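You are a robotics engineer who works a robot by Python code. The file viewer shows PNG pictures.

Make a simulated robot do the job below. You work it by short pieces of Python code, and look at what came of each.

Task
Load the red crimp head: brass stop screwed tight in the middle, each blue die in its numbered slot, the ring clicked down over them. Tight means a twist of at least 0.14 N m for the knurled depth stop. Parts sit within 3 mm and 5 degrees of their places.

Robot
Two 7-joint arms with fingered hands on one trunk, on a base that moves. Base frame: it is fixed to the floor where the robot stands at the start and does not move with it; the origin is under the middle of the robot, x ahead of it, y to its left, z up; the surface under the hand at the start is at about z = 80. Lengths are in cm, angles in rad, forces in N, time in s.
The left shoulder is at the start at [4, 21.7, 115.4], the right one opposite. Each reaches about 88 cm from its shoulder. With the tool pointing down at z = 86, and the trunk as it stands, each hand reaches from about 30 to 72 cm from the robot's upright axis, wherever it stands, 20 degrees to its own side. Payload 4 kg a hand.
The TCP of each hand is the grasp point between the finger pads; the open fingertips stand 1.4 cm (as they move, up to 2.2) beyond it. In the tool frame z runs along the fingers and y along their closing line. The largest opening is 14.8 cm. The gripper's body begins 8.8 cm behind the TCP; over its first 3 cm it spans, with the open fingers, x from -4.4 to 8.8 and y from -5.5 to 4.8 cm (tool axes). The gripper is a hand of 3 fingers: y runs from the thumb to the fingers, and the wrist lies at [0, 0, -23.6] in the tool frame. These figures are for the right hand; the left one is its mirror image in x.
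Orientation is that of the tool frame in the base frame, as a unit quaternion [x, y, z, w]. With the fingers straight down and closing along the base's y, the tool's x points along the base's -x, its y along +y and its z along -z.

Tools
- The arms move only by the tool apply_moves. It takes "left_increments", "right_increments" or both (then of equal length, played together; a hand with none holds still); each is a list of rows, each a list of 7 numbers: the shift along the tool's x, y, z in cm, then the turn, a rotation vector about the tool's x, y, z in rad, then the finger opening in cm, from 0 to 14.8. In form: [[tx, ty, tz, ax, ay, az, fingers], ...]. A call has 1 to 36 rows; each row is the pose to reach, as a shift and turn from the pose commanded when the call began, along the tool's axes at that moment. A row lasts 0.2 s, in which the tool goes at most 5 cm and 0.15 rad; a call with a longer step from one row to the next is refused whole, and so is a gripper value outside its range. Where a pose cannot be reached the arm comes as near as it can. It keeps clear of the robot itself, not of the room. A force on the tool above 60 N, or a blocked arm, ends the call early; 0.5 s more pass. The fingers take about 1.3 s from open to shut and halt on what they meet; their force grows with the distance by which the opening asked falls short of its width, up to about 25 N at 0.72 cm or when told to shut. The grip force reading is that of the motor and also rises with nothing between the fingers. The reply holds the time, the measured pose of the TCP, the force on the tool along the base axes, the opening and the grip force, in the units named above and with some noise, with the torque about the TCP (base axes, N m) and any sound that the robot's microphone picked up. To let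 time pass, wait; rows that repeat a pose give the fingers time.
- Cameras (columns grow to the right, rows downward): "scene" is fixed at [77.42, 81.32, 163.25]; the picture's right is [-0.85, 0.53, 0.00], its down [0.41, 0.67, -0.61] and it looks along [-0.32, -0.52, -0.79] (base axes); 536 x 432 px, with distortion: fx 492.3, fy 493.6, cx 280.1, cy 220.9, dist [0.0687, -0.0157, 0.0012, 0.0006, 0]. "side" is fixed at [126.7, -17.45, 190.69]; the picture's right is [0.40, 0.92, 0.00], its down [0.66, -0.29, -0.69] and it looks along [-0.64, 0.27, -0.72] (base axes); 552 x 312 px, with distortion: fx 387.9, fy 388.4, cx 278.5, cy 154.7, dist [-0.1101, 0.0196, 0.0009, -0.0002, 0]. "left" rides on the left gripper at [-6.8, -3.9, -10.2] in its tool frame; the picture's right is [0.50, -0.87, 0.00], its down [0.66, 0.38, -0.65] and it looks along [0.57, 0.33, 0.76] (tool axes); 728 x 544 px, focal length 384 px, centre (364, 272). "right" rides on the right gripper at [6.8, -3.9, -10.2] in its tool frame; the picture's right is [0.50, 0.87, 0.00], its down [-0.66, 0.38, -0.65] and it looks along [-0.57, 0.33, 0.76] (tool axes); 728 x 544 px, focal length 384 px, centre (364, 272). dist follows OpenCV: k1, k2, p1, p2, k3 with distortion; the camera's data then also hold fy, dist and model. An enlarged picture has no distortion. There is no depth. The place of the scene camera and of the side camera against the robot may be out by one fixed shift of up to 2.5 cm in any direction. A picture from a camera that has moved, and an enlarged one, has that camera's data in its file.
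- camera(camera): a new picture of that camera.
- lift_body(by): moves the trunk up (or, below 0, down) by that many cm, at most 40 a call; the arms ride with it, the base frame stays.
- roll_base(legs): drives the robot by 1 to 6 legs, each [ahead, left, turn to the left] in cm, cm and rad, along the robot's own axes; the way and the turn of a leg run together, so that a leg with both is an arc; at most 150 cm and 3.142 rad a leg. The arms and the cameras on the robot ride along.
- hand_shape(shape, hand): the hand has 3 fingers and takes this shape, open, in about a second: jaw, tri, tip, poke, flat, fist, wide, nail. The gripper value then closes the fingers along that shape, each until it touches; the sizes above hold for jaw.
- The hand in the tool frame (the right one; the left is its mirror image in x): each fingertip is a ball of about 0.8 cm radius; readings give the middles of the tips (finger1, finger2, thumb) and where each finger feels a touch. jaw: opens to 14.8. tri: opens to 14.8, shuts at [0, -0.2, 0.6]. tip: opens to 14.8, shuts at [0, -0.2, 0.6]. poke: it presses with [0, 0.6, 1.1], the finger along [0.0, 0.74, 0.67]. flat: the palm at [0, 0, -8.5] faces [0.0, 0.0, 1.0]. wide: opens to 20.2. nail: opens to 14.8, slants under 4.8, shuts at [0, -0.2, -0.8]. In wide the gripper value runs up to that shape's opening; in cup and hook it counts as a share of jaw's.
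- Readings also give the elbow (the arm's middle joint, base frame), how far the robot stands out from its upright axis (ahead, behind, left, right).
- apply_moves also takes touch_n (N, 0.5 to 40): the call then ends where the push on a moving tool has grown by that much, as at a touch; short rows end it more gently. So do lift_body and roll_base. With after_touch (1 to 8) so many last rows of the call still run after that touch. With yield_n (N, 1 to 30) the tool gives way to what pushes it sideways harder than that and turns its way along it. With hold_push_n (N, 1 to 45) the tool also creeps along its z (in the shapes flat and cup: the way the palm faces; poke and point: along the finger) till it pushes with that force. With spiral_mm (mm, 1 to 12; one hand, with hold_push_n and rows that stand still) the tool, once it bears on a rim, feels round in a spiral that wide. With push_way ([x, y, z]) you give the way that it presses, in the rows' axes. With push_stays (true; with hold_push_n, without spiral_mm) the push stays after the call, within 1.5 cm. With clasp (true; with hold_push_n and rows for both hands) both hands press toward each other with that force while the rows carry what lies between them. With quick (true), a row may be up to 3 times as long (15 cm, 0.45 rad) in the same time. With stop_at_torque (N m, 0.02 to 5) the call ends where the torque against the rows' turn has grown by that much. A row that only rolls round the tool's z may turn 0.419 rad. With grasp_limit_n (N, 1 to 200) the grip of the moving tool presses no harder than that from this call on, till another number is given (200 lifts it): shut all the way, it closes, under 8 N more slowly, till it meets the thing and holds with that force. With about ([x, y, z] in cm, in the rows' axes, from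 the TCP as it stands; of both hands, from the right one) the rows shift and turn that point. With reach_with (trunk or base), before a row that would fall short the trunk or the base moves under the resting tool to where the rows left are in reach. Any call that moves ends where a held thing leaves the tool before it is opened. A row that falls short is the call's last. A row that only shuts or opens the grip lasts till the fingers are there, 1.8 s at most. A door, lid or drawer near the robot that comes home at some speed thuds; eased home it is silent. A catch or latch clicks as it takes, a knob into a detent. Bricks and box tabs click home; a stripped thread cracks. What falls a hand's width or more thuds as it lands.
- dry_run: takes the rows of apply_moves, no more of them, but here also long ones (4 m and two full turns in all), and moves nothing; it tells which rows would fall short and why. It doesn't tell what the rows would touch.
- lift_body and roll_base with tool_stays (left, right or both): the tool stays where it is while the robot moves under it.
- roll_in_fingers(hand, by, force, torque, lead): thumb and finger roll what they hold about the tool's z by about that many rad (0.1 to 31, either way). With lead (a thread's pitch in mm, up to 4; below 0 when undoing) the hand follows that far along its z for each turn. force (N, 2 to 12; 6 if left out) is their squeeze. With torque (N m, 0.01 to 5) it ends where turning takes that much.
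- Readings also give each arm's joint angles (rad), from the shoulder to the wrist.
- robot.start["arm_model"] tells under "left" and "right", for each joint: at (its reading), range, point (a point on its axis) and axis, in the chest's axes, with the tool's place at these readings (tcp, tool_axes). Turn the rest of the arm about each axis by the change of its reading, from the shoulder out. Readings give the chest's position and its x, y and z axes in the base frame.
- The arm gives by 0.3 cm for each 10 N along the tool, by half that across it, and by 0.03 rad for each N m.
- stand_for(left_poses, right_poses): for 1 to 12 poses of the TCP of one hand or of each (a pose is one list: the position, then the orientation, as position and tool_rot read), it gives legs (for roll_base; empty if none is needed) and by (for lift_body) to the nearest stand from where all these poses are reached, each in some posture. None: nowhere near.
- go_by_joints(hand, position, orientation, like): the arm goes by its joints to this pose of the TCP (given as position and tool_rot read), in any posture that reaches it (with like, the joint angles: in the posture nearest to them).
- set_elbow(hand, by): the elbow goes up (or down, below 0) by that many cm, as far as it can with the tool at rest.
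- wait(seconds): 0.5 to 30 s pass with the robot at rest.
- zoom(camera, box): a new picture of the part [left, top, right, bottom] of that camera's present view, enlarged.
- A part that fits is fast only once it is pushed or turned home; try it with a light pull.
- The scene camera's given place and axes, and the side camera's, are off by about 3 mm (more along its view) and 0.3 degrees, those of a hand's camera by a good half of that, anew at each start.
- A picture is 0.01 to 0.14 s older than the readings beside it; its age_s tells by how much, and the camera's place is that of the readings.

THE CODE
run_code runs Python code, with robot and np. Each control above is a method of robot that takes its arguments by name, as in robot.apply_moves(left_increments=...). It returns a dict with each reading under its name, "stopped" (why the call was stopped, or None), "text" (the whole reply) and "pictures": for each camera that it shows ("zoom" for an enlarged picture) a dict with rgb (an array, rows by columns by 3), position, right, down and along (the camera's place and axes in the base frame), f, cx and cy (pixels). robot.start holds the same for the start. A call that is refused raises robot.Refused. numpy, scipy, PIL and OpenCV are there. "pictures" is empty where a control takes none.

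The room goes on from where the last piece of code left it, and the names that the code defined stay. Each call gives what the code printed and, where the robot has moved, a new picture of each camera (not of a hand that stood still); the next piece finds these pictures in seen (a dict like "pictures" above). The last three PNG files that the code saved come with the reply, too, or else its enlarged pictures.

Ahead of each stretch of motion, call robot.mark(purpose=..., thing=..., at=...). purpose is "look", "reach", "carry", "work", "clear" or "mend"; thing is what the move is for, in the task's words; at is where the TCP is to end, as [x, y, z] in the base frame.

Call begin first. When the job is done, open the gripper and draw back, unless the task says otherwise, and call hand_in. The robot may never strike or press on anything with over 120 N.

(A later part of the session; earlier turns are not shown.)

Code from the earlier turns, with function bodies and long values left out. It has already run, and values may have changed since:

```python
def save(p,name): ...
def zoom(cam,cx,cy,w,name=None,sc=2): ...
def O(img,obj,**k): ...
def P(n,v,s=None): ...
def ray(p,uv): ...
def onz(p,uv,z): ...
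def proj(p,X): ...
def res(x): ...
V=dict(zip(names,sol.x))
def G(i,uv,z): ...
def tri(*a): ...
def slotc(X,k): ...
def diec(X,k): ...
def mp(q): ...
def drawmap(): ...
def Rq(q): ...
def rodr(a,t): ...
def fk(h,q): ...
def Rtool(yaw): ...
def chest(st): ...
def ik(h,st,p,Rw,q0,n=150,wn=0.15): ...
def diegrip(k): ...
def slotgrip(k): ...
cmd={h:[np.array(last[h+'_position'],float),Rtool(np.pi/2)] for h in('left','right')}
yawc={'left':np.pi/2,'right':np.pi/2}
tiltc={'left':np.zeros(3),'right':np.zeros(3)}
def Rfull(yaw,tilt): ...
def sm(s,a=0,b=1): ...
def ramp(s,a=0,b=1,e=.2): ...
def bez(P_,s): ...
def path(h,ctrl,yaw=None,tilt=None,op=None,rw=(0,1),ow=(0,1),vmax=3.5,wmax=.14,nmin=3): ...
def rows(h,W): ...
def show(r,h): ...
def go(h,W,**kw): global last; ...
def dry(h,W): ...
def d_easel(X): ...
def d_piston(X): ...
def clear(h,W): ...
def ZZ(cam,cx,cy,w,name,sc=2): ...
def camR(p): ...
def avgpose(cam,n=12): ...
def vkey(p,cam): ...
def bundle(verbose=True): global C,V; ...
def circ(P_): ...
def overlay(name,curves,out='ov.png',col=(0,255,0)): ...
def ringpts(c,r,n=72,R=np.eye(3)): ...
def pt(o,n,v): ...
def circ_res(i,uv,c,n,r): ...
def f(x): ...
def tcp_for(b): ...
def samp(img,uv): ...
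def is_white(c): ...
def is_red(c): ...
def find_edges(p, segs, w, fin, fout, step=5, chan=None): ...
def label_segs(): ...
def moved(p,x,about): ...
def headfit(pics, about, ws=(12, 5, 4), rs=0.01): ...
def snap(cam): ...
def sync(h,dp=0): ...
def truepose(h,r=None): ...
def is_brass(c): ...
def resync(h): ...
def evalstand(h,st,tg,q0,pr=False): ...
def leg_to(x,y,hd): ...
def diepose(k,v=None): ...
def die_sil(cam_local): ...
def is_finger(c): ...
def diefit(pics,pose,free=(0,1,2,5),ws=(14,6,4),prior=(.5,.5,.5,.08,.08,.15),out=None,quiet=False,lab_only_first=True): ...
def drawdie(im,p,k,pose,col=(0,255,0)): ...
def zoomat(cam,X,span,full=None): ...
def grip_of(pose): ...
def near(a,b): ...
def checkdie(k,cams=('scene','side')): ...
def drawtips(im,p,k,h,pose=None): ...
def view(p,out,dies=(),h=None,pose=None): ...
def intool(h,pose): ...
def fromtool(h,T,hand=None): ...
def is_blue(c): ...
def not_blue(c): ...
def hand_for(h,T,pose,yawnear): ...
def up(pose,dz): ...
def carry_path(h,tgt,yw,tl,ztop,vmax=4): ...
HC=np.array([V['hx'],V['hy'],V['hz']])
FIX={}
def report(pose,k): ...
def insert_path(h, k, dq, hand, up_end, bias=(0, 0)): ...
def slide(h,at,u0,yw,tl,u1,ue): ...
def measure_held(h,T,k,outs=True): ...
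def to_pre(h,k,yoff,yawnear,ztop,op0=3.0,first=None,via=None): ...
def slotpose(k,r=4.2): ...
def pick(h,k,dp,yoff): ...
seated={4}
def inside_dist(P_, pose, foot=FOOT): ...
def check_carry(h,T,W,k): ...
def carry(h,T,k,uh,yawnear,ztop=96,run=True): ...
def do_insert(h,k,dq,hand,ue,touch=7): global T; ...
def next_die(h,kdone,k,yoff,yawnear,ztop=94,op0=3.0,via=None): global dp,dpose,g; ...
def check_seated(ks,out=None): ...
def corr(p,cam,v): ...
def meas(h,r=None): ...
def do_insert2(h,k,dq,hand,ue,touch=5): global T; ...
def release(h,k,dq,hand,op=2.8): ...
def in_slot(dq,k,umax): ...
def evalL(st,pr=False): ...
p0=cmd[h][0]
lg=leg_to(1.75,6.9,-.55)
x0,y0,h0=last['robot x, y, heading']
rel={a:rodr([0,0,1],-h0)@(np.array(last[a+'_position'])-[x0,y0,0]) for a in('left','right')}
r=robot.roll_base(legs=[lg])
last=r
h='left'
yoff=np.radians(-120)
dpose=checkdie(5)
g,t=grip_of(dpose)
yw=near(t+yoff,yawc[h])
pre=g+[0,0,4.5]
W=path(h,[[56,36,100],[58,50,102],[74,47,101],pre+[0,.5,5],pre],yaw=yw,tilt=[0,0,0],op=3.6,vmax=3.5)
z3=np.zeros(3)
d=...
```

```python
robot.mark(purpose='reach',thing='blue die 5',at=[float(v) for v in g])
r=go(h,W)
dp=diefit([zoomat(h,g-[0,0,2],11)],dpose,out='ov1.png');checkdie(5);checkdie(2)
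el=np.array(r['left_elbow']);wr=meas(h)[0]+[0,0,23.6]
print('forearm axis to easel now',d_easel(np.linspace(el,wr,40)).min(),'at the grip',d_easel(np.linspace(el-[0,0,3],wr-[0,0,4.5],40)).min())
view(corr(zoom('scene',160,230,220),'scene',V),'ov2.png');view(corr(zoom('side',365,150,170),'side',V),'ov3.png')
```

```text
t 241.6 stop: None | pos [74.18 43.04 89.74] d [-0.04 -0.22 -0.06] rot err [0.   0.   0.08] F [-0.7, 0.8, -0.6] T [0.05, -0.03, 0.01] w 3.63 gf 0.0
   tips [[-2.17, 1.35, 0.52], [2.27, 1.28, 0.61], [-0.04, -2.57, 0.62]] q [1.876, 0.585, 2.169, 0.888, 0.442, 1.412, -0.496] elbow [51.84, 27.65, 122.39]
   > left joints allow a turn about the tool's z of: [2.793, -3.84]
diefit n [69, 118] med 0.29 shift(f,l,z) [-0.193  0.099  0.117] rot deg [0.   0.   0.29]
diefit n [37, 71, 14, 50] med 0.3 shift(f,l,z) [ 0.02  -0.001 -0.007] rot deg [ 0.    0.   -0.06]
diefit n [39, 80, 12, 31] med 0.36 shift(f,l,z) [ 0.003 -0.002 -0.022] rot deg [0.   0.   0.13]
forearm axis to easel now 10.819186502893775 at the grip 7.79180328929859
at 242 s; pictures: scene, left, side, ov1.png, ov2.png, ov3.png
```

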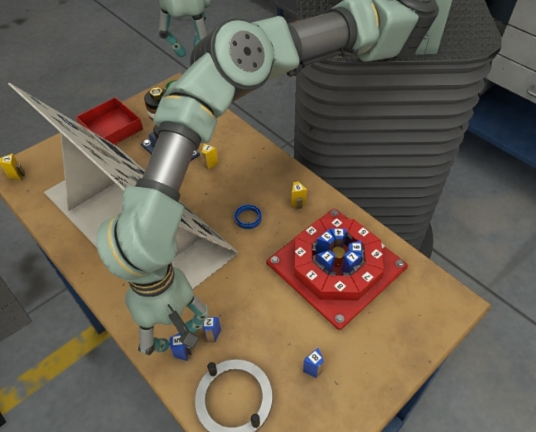

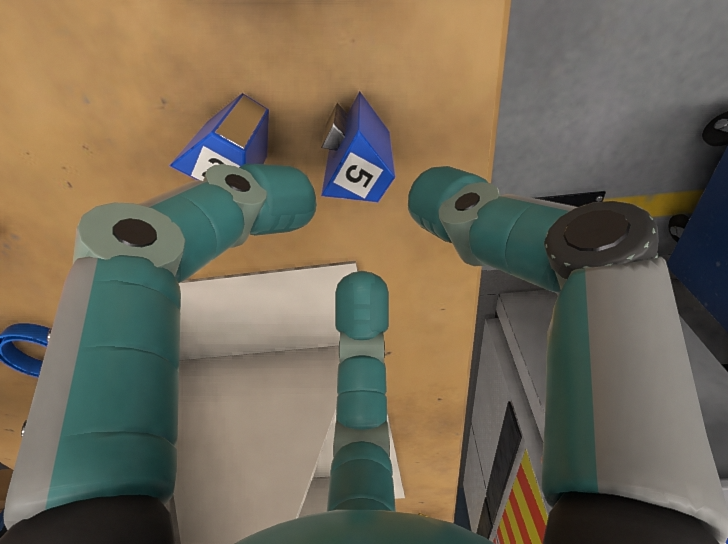

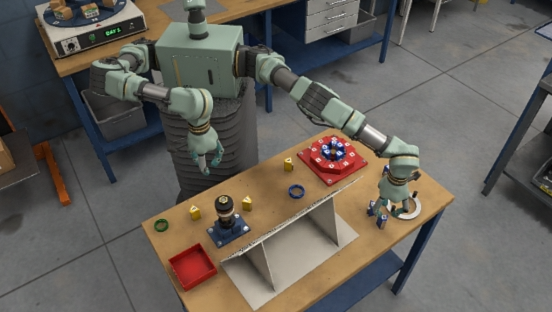

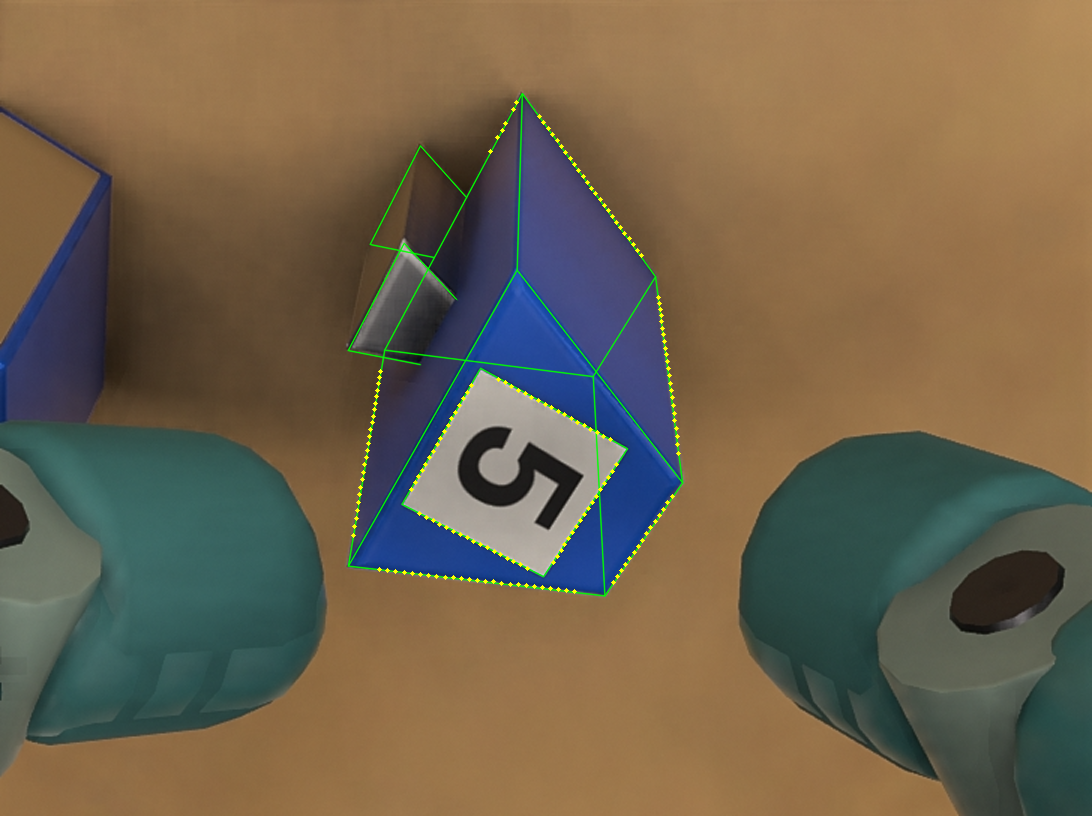

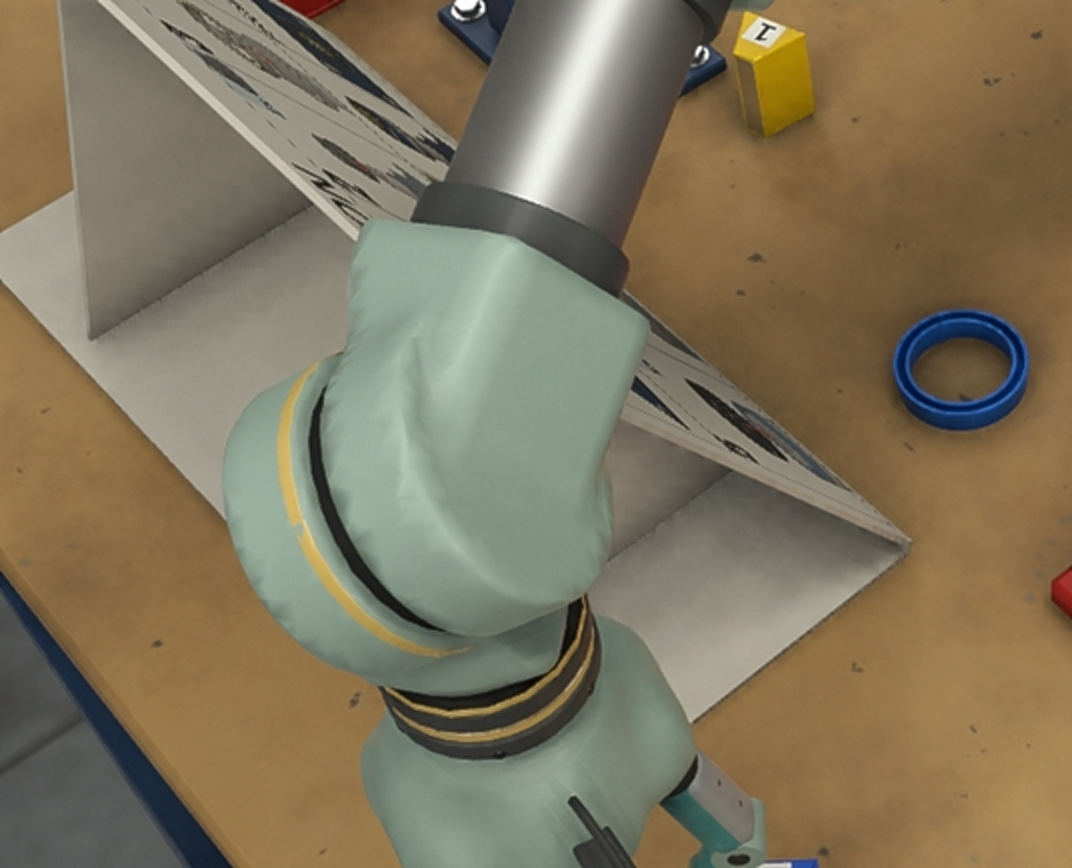

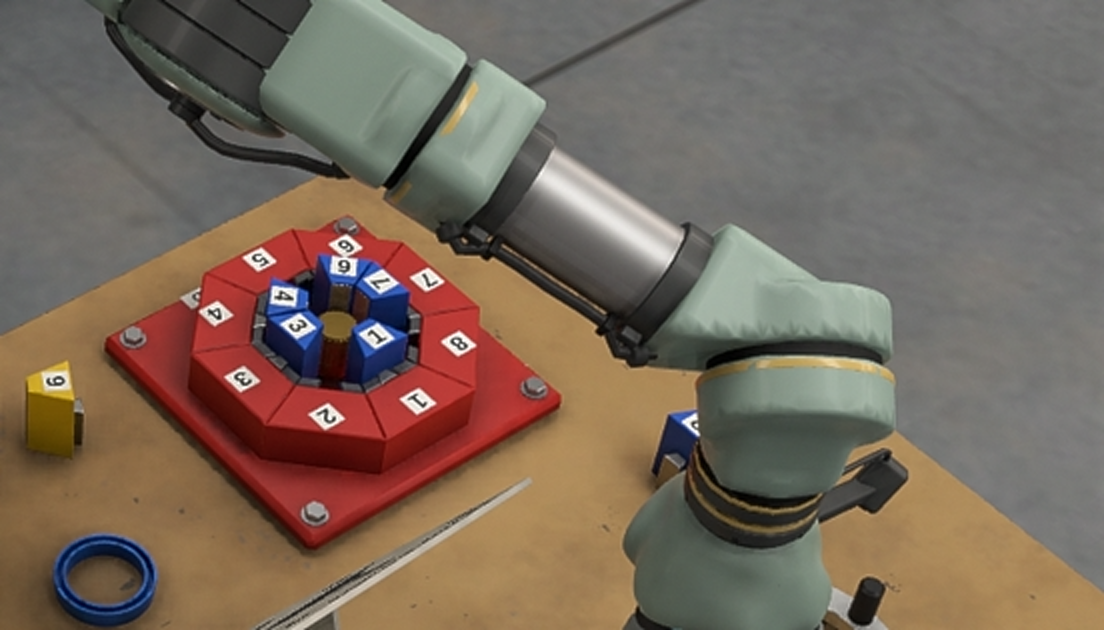

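```python
T=pick(h,5,dp,yoff)
view(corr(zoom('scene',185,335,70),'scene',V),'ov2.png',[],h)
def carry_left(h,T,k,uh,yawnear,via,run=True,ztop=98):
    hv,yw,tl=hand_for(h,T,up(slotpose(k),uh),yawnear);print(hv.round(2),np.degrees(yw).round(1),np.degrees(tl).round(2))
    cmd[h][0]=meas(h)[0];p0=cmd[h][0]
    W=path(h,[np.r_[p0[:2],ztop-2]]+via+[np.r_[hv[:2],ztop],hv],yaw=yw,tilt=tl,vmax=4,rw=(.15,.92));clear(h,W);check_carry(h,T,W,k)
    d=robot.dry_run(**{h+'_increments':rows(h,W[-35:]+[(hv-[0,0,uh-1.4],yw,tl,0)])})
    if 'every row is in reach' not in d['text']:print(d['text'][:800]);return None
    if not run:return W
    robot.mark(purpose='carry',thing=f'blue die {k}',at=[float(v) for v in hv-[0,0,uh]])
    return go(h,W)
via5=[[74,47,100],[46,47,99]]
if T is not None:W=carry_left(h,T,5,5.9,yawc[h]+.63,via5,run=False)
```

```text
correction [-0.02  0.23 -4.38]
t 244.0 stop: None | pos [74.3  43.47 85.42] d [ 0.21  0.04 -0.03] rot err [-0.1   0.05 -0.21] F [0.7, -0.6, -0.2] T [0.0, -0.01, -0.02] w 3.63 gf 0.1
   tips [[-2.17, 1.35, 0.52], [2.27, 1.28, 0.61], [-0.04, -2.57, 0.62]] q [1.773, 0.613, 2.222, 0.846, 0.506, 1.36, -0.482] elbow [52.55, 28.07, 118.74]
   > left joints allow a turn about the tool's z of: [2.618, -3.84]
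t 245.4 stop: None | pos [74.26 43.46 85.37] d [ 0.17  0.03 -0.08] rot err [ 0.    0.   -0.21] F [-0.1, 0.9, -0.2] T [-0.01, 0.01, 0.05] w 1.89 gf 10.1
   tips [[-1.38, 0.81, 0.52], [1.58, 0.94, 0.51], [-0.01, -1.52, 0.57]] q [1.775, 0.611, 2.222, 0.853, 0.51, 1.354, -0.483] elbow [52.55, 28.07, 118.74]
   > left_touch: [[-0.89, 0.59, 0.51], [1.1, 0.63, 0.54], [0.01, -0.97, 0.61]]
   > left joints allow a turn about the tool's z of: [2.618, -3.84]
diefit n [68, 59] med 0.13 shift(f,l,z) [ 0.061 -0.163  0.076] rot deg [ 0.21  0.19 -0.09]
grip point in tool [0.01 0.11 0.01] tip radii [1.6  1.84 1.52]
[37.55 42.29 92.62] -108.5 [-0.17 -0.23  0.  ]
23 rows; clearances {('wrist', 'easel'): (4.2, 0), ('palm', 'easel'): (5.6, 3), ('fing', 'easel'): (5.8, 8)}
die clearances {'d2': 1.25, 'd1': 2.93, 'd3': 1.54, 'd4': 0.67, 'd6': 0.67, 'd7': 1.51, 'head': 2.52}
at 245 s; pictures: scene, left, side, ov1.png, ov2.png
```

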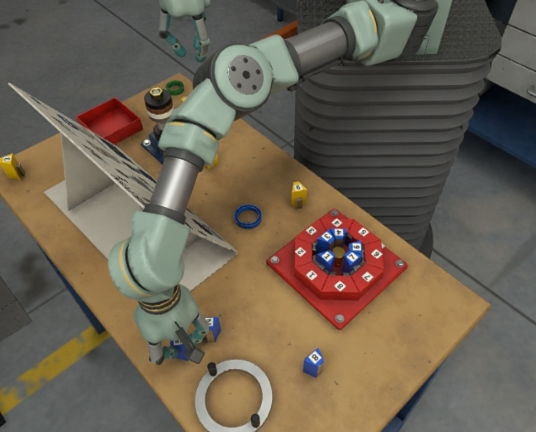

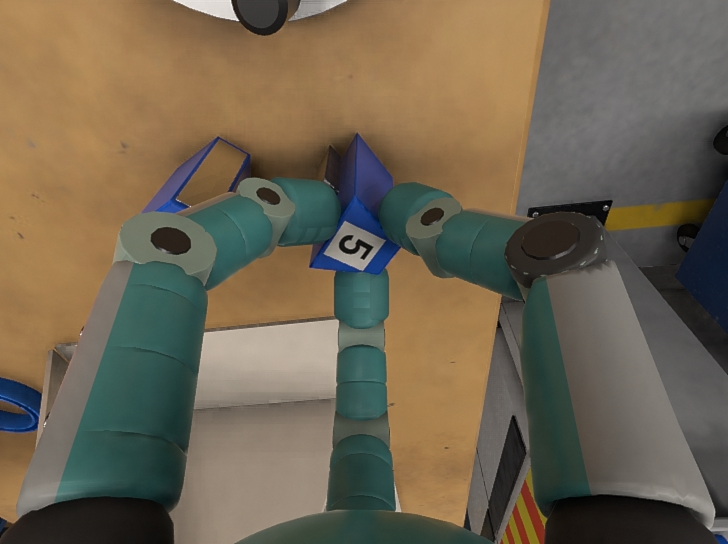

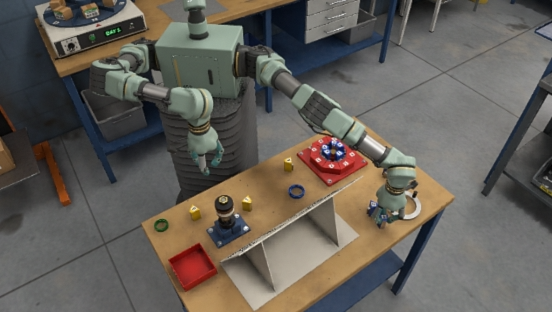

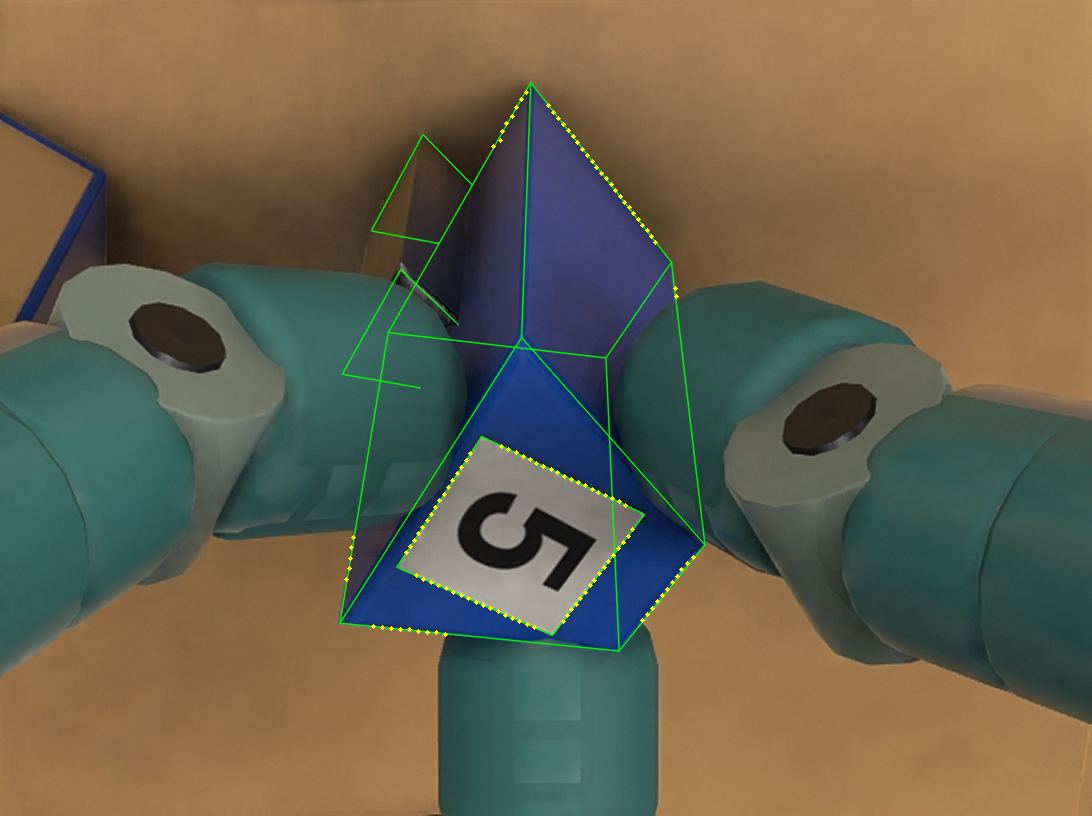

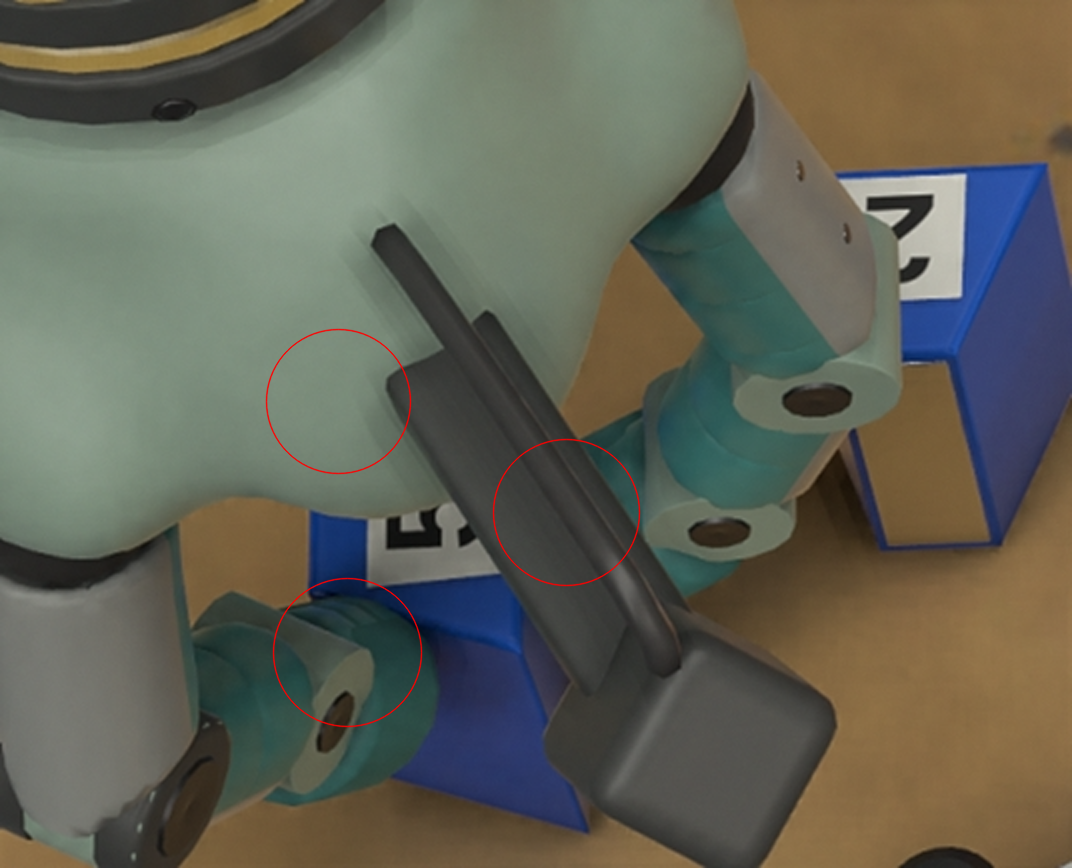

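```python
r=carry_left(h,T,5,6.1,yawc[h]+.63,via5)
dq,hand=measure_held(h,T,5);checkdie(2)
```

```text
[37.55 42.29 92.82] -108.5 [-0.17 -0.23  0.  ]
23 rows; clearances {('wrist', 'easel'): (4.2, 0), ('palm', 'easel'): (5.6, 3), ('fing', 'easel'): (5.8, 8)}
die clearances {'d2': 1.25, 'd3': 1.57, 'd4': 0.87, 'd6': 0.87, 'd7': 1.56, 'head': 2.72}
t 250.9 stop: None | pos [37.57 42.19 92.58] d [ 0.02 -0.1  -0.24] rot err [0.04 0.14 0.24] F [-0.1, -0.1, -1.7] T [-0.01, -0.01, 0.01] w 1.82 gf 14.0
   tips [[-1.38, 0.81, 0.52], [1.58, 0.94, 0.51], [-0.01, -1.52, 0.57]] q [2.461, 0.422, 1.806, 2.464, 1.239, 0.674, -1.073] elbow [42.96, 27.83, 139.54]
   > left_touch: [[-0.85, 0.54, 0.51], [1.23, 0.55, 0.52], [0.11, -0.99, 0.63]]
   > left joints allow a turn about the tool's z of: [3.665, -5.236]
headfit labels [2, 3, 5, 6, 7, 8] n 111 med 0.44 dp [-0.145 -0.013  0.068] dr deg [-0.   -0.05  0.03]
diefit n [62, 50] med 0.12 shift(f,l,z) [-0.021 -0.005  0.016] rot deg [ 0.09  1.01 -0.43]
in slot frame: tenon foot (f,l,up) [-8.800e-02 -3.000e-03  6.058e+00] top [ 0.008 -0.016  6.051] rot deg [ 0.14  1.1  -0.16]
diefit n [61, 49, 35, 47, 10, 25] med 0.48 shift(f,l,z) [ 0.036 -0.058 -0.08 ] rot deg [-0.04 -0.56 -0.07]
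in slot frame: tenon foot (f,l,up) [-0.009 -0.063  5.963] top [ 0.037 -0.072  5.959] rot deg [ 0.09  0.53 -0.24]
diefit n [48, 110, 22, 51] med 0.41 shift(f,l,z) [ 0.006 -0.004 -0.011] rot deg [0.   0.   0.28]
at 251 s; pictures: scene, left, side, ov1.png, ov2.png, ov3.png
```

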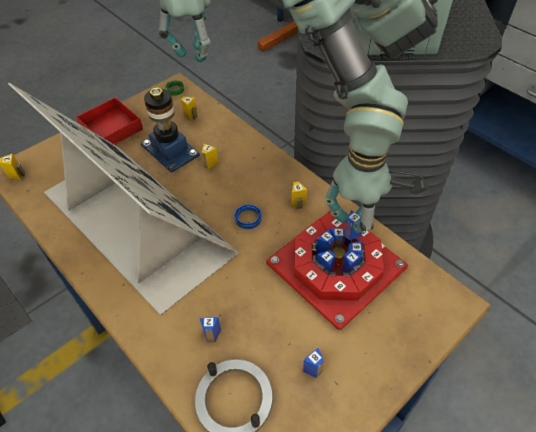

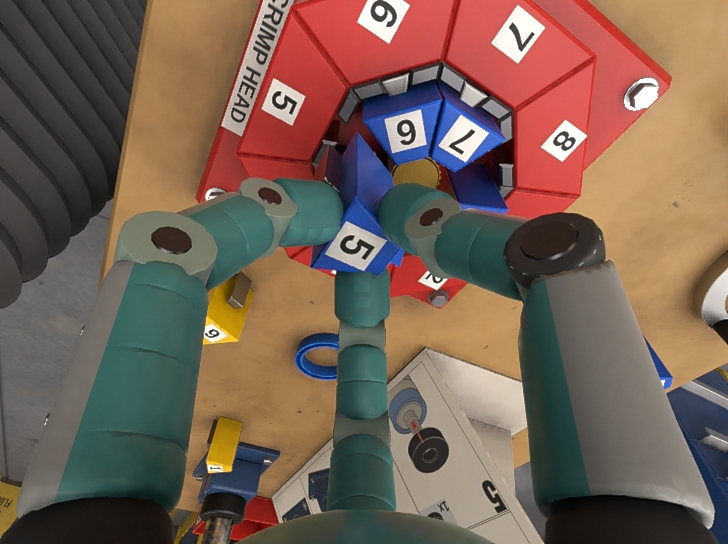

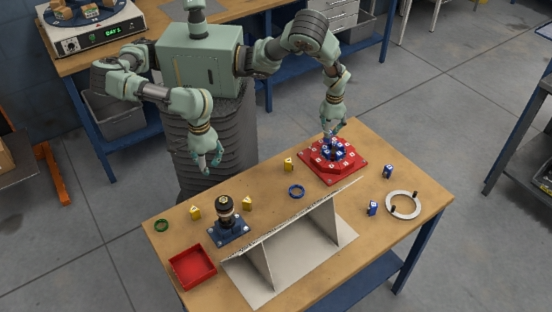

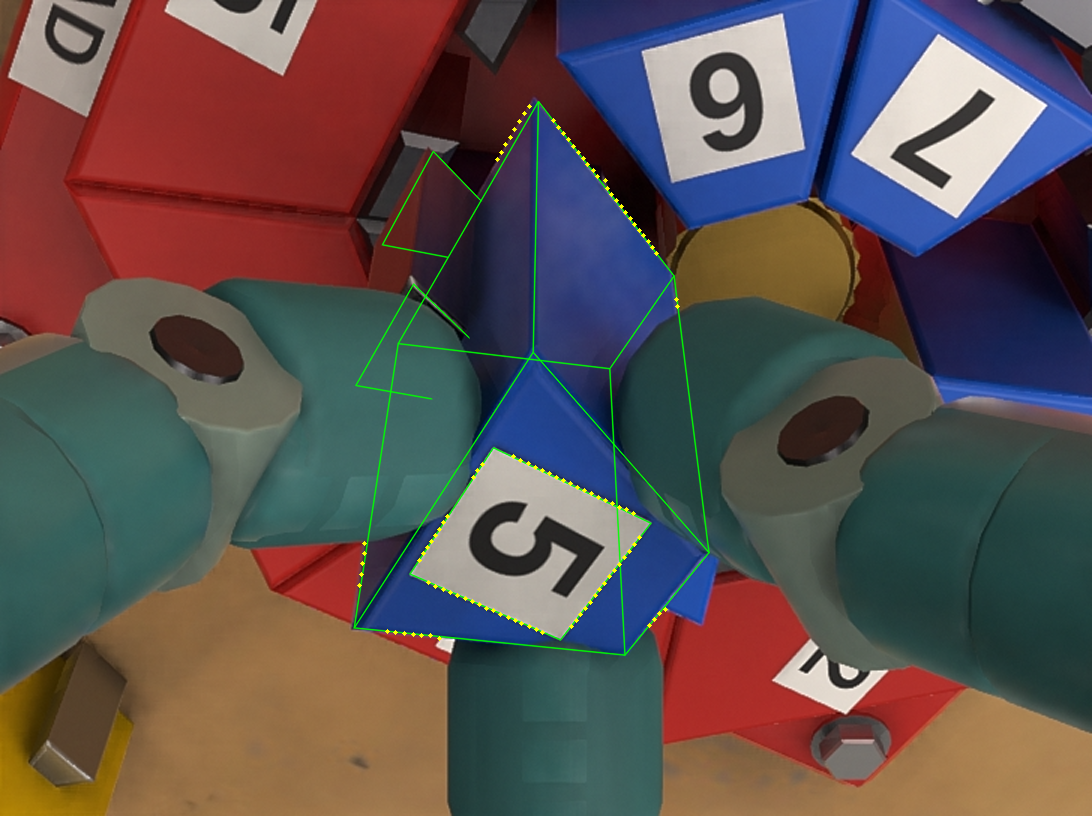

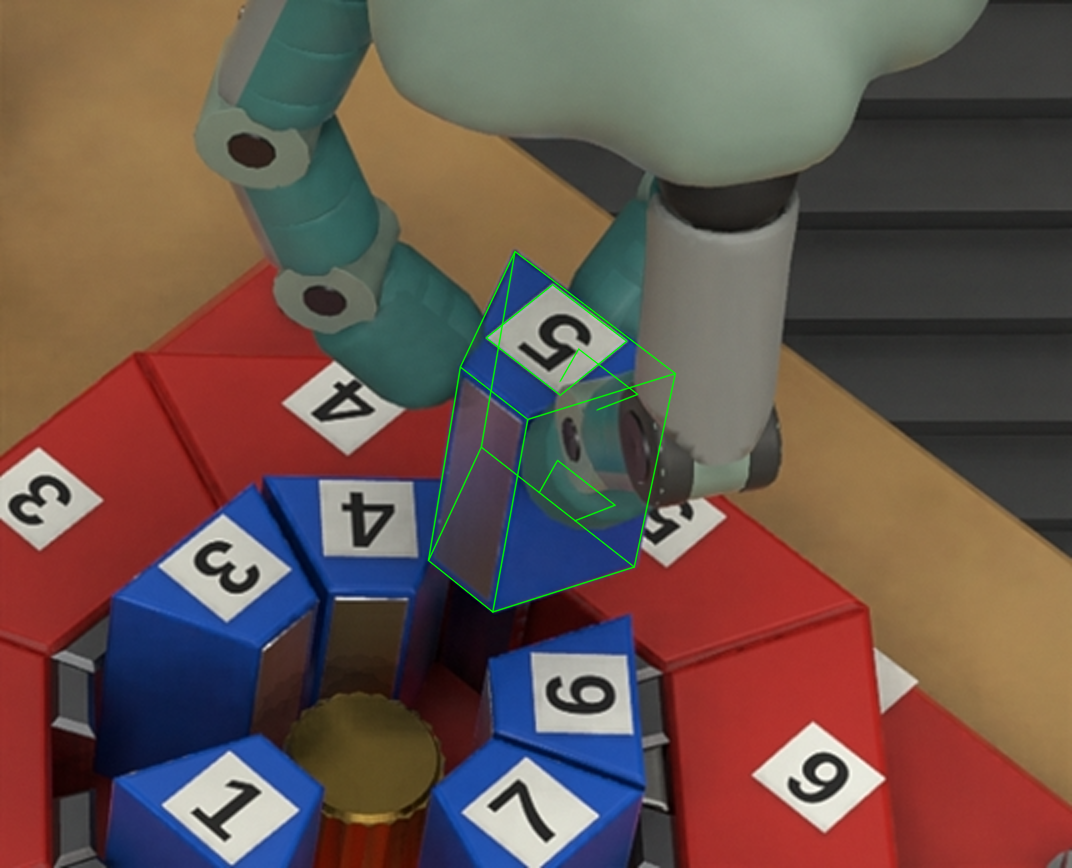

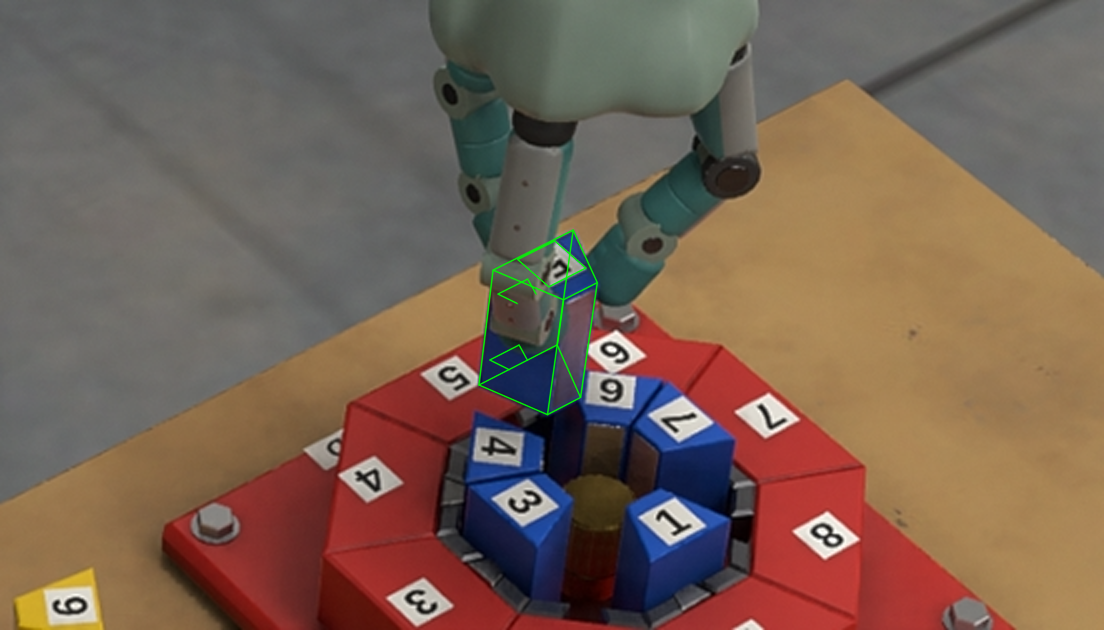

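```python
def release(h,k,dq,hand,op=2.8):
    robot.mark(purpose='clear',thing=f'blue die {k}',at=[float(v) for v in cmd[h][0]])
    r=go(h,[(cmd[h][0],yawc[h],tiltc[h],op)])
    pm,Rm=meas(h);full=snap(h);x=headfit([full],pm);sp=slotpose(k);ctr=sp[1]+sp[0]@[1,0,3.5]
    ps_=[moved(zoomat(h,ctr,11,full),x,pm)]+[moved(zoomat(c,ctr,12),FIX[c],HC) for c in('scene','side')]
    d=diefit(ps_,sp,free=range(6),ws=(7,5,4),prior=(.3,.3,.5,.02,.02,.05),out='ov1.png');report(d,k);view(ps_[1],'ov2.png');view(ps_[2],'ov3.png');return d
r=do_insert2(h,5,dq,hand,1.62)
dq,hand=measure_held(h,T,5)
if not r['stopped'] and in_slot(dq,5,1.8):dq=release(h,5,dq,hand)
```

```text
t 254.5 stop: None | pos [37.63 42.28 88.43] d [ 0.1  -0.05  0.06] rot err [ 0.01  0.32 -0.2 ] F [0.0, 0.0, -1.8] T [0.0, 0.01, 0.0] w 1.8 gf 14.0
   tips [[-1.35, 0.68, 0.48], [1.52, 0.81, 0.51], [-0.01, -1.52, 0.57]] q [2.389, 0.543, 1.915, 2.466, 1.548, 0.648, -1.33] elbow [45.19, 30.82, 136.06]
   > left_touch: [[-0.93, 0.43, 0.55], [1.26, 0.59, 0.48], [0.07, -0.92, 0.6]]
   > left joints allow a turn about the tool's z of: [1.571, -4.363]
headfit labels [2, 3, 4, 5, 6, 7, 8] n 163 med 0.49 dp [ 0.077  0.056 -0.036] dr deg [ 0.07 -0.14  0.09]
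diefit n [64, 13] med 0.09 shift(f,l,z) [ 0.032  0.069 -0.001] rot deg [-0.6  -0.94  0.55]
in slot frame: tenon foot (f,l,up) [0.145 0.038 1.736] top [0.07  0.087 1.741] rot deg [-0.54 -0.86  0.17]
diefit n [66, 12, 35, 16, 10, 7] med 0.27 shift(f,l,z) [ 0.027 -0.048 -0.064] rot deg [-0.53 -0.29 -0.02]
in slot frame: tenon foot (f,l,up) [ 0.196 -0.051  1.667] top [0.096 0.043 1.672] rot deg [-1.08 -1.15  0.15]
t 255.6 stop: None | pos [37.53 42.39 88.38] d [-0.    0.06  0.01] rot err [ 0.01  0.32 -0.08] F [-0.6, 0.2, 0.3] T [-0.01, 0.02, 0.0] w 2.69 gf 0.1
   tips [[-1.95, 1.01, 0.63], [1.86, 1.02, 0.48], [0.0, -2.08, 0.57]] q [2.389, 0.545, 1.913, 2.466, 1.55, 0.649, -1.333] elbow [45.12, 30.77, 136.07]
   > left joints allow a turn about the tool's z of: [1.571, -4.363]
headfit labels [1, 2, 3, 4, 5, 6, 7, 8] n 175 med 0.49 dp [0.022 0.085 0.016] dr deg [-0.04 -0.   -0.  ]
diefit n [67, 12, 33, 22, 7, 13] med 0.29 shift(f,l,z) [0.134 0.049 0.005] rot deg [-0.35 -0.28  1.48]
in slot frame: tenon foot (f,l,up) [ 0.157 -0.015 -0.002] top [ 0.132  0.024 -0.   ] rot deg [-0.35 -0.28  1.48]
at 256 s; pictures: scene, left, side, ov1.png, ov2.png, ov3.png
```

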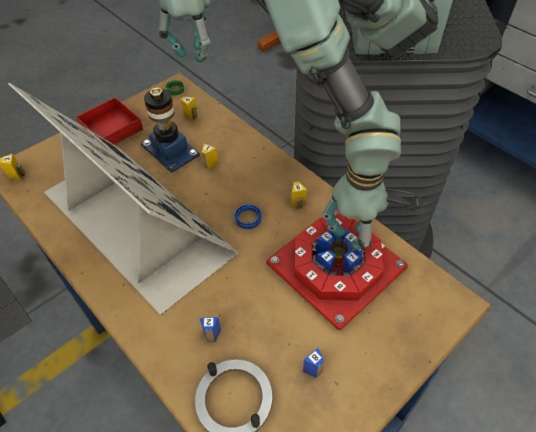

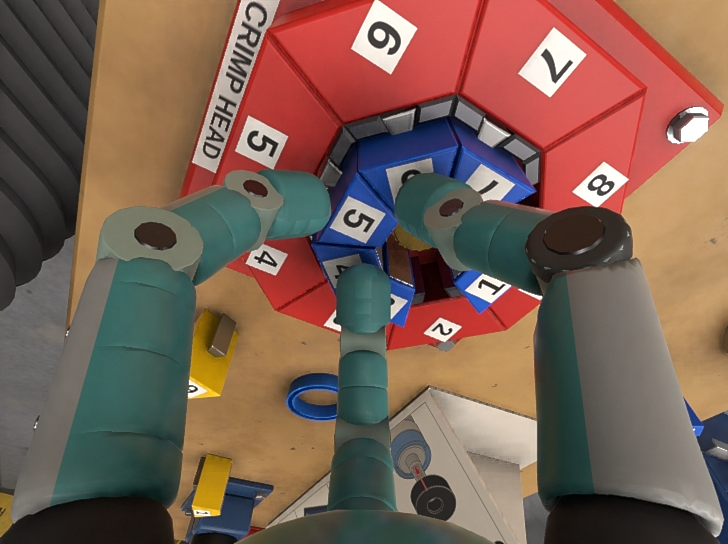

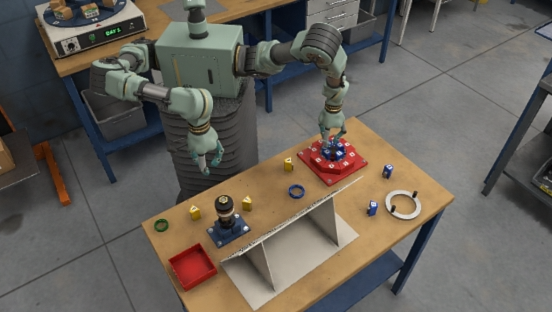

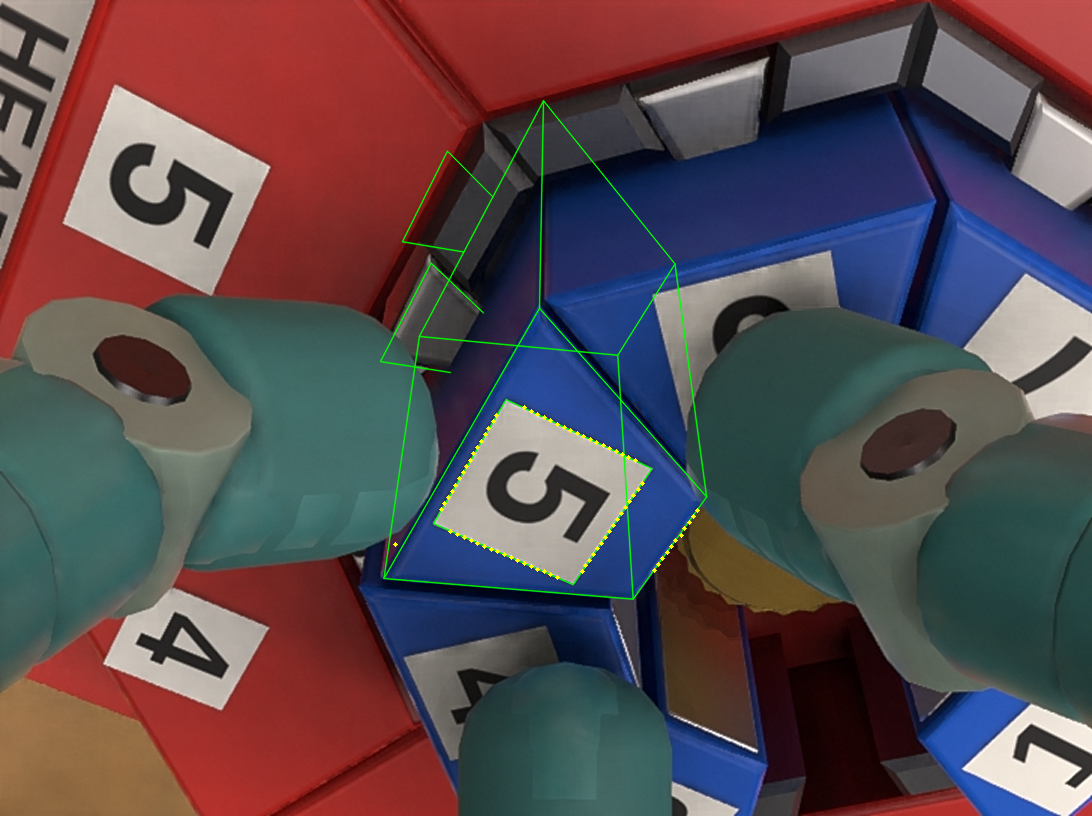

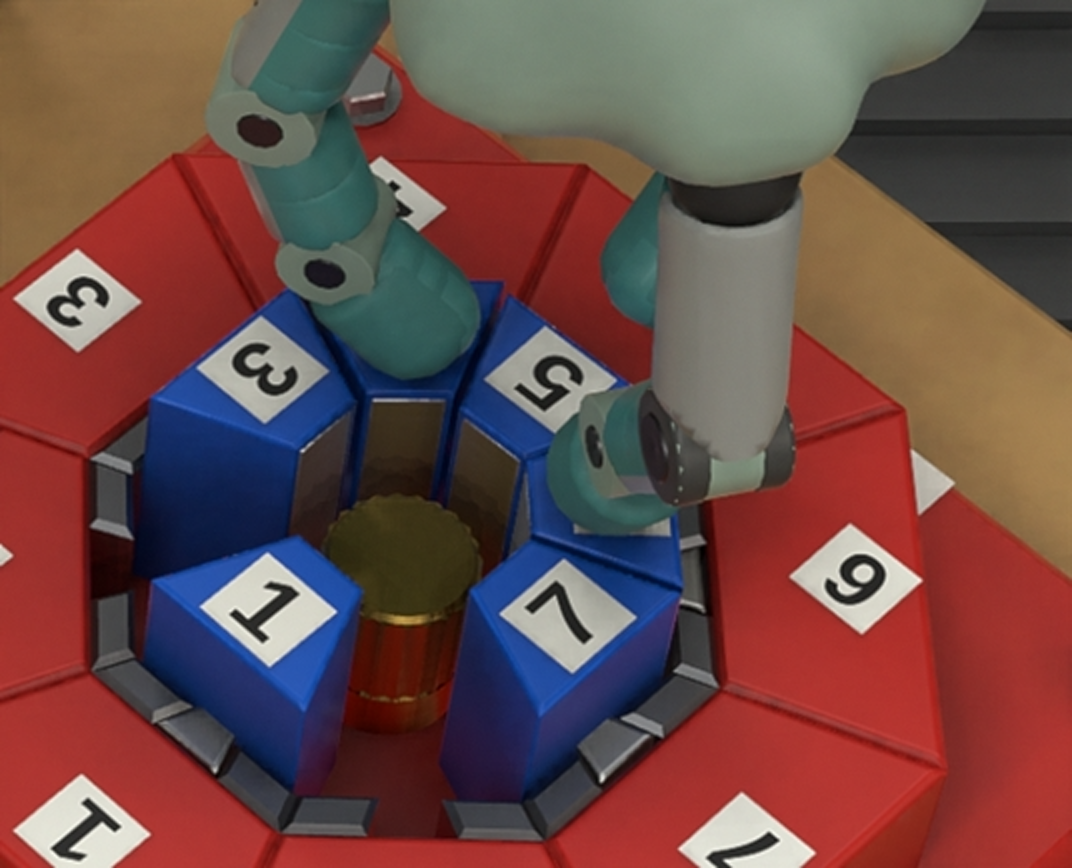

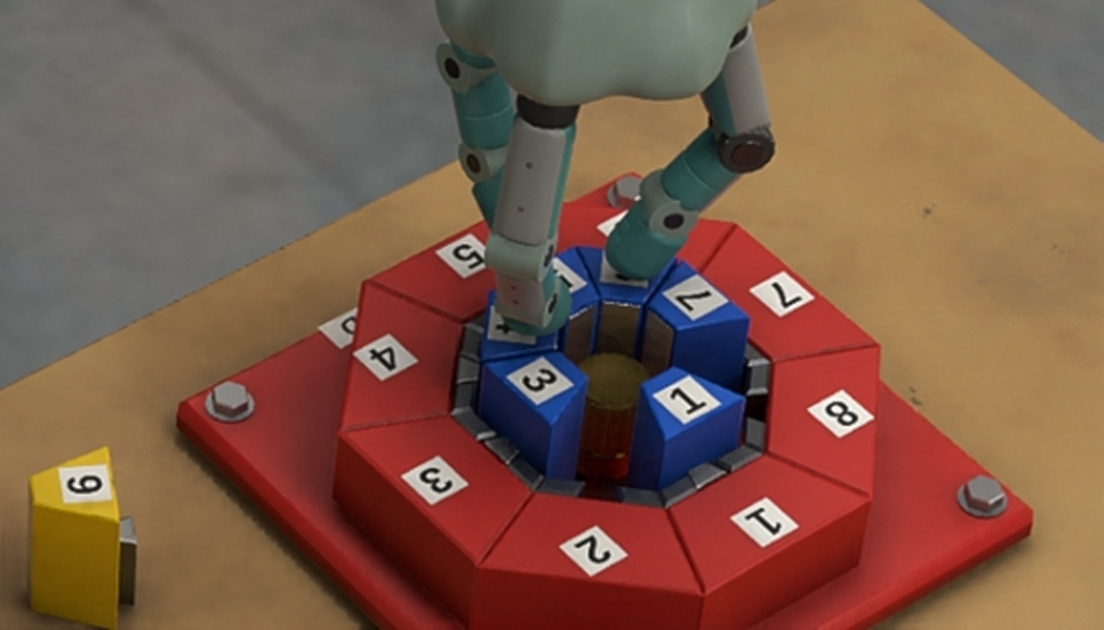

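```python
seated.add(5);k=8;yoff=np.radians(120)
_hf=headfit
def headfit(pics,about,ws=(12,5,4),rs=.0015):return _hf(pics,about,ws,rs)
if next_die(h,5,8,yoff,np.radians(-139),ztop=95,op0=None):
    check_seated([5,4,6])
    if np.linalg.norm(dp[1]-dpose[1])<.5 and np.linalg.norm(dpose[1]-diepose(8)[1])<.3:
        T=pick(h,8,dp,yoff)
        via8=[[55,57,98],[44,47,98]]
        W=carry_left(h,T,8,6.0,np.radians(-3),via8,run=False,ztop=97)
```

```text
diefit n [52, 85, 19, 51] med 0.56 shift(f,l,z) [ 0.003 -0.02   0.008] rot deg [ 0.    0.   -0.35]
16 rows; clearances {}
t 259.1 stop: None | pos [56.16 58.12 88.59] d [-0.03  0.11 -0.12] rot err [ 0.15  0.06 -0.01] F [0.5, -0.5, 0.0] T [-0.03, -0.01, 0.0] w 3.76 gf 0.1
   tips [[-2.35, 1.24, 0.58], [2.34, 1.3, 0.56], [-0.09, -2.56, 0.62]] q [2.217, 0.778, 1.96, 1.443, 0.574, 1.031, -0.887] elbow [47.68, 37.14, 128.18]
   > left joints allow a turn about the tool's z of: [2.967, -4.887]
diefit n [70, 137] med 0.32 shift(f,l,z) [ 0.013 -0.104  0.135] rot deg [0.   0.   0.29]
diefit n [9, 21, 15, 44] med 0.39 shift(f,l,z) [ 0.004 -0.015  0.001] rot deg [ 0.    0.   -1.23]
5 in slot frame: tenon foot (f,l,up) [0.025 0.044 0.025] top [0.134 0.03  0.017] rot deg [0.26 1.25 1.34]
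4 in slot frame: tenon foot (f,l,up) [-0.004  0.032  0.079] top [ 0.005 -0.073  0.077] rot deg [1.26 0.09 0.77]
6 in slot frame: tenon foot (f,l,up) [-0.029 -0.07   0.034] top [ 0.085 -0.004  0.024] rot deg [-0.78  1.3  -0.38]
correction [ 0.03 -0.02 -3.14]
t 260.9 stop: None | pos [56.23 58.17 85.51] d [-0.06  0.13  0.03] rot err [-0.06  0.15  0.11] F [0.0, 0.1, -0.1] T [0.02, -0.02, 0.05] w 3.76 gf 0.0
   tips [[-2.35, 1.24, 0.58], [2.34, 1.3, 0.56], [-0.09, -2.56, 0.62]] q [2.152, 0.819, 2.03, 1.422, 0.613, 0.981, -0.871] elbow [47.92, 37.6, 126.58]
   > left joints allow a turn about the tool's z of: [3.142, -4.538]
t 262.6 stop: None | pos [56.23 58.16 85.47] d [-0.06  0.12 -0.01] rot err [-0.06  0.15  0.11] F [0.2, -0.8, -0.1] T [-0.03, -0.01, -0.02] w 1.95 gf 9.6
   tips [[-1.38, 0.78, 0.62], [1.49, 0.92, 0.47], [-0.01, -1.54, 0.55]] q [2.15, 0.819, 2.032, 1.421, 0.613, 0.981, -0.871] elbow [47.92, 37.6, 126.58]
   > left_touch: [[-1.01, 0.5, 0.59], [1.08, 0.67, 0.44], [-0.04, -1.0, 0.48]]
   > left joints allow a turn about the tool's z of: [3.142, -4.538]
diefit n [58, 65] med 0.25 shift(f,l,z) [ 0.164  0.098 -0.157] rot deg [-0.03 -0.2   0.34]
grip point in tool [-0.01  0.07  0.17] tip radii [1.59 1.75 1.54]
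[42.22 45.41 92.88] -3.7 [ 0.08 -0.28  0.  ]
28 rows; clearances {}
die clearances {'d1': 0.77, 'd6': 1.63, 'd7': 0.77, 'd5': 2.81, 'd3': 2.81, 'head': 2.62}
at 263 s; pictures: scene, left, side, ov1.png
```

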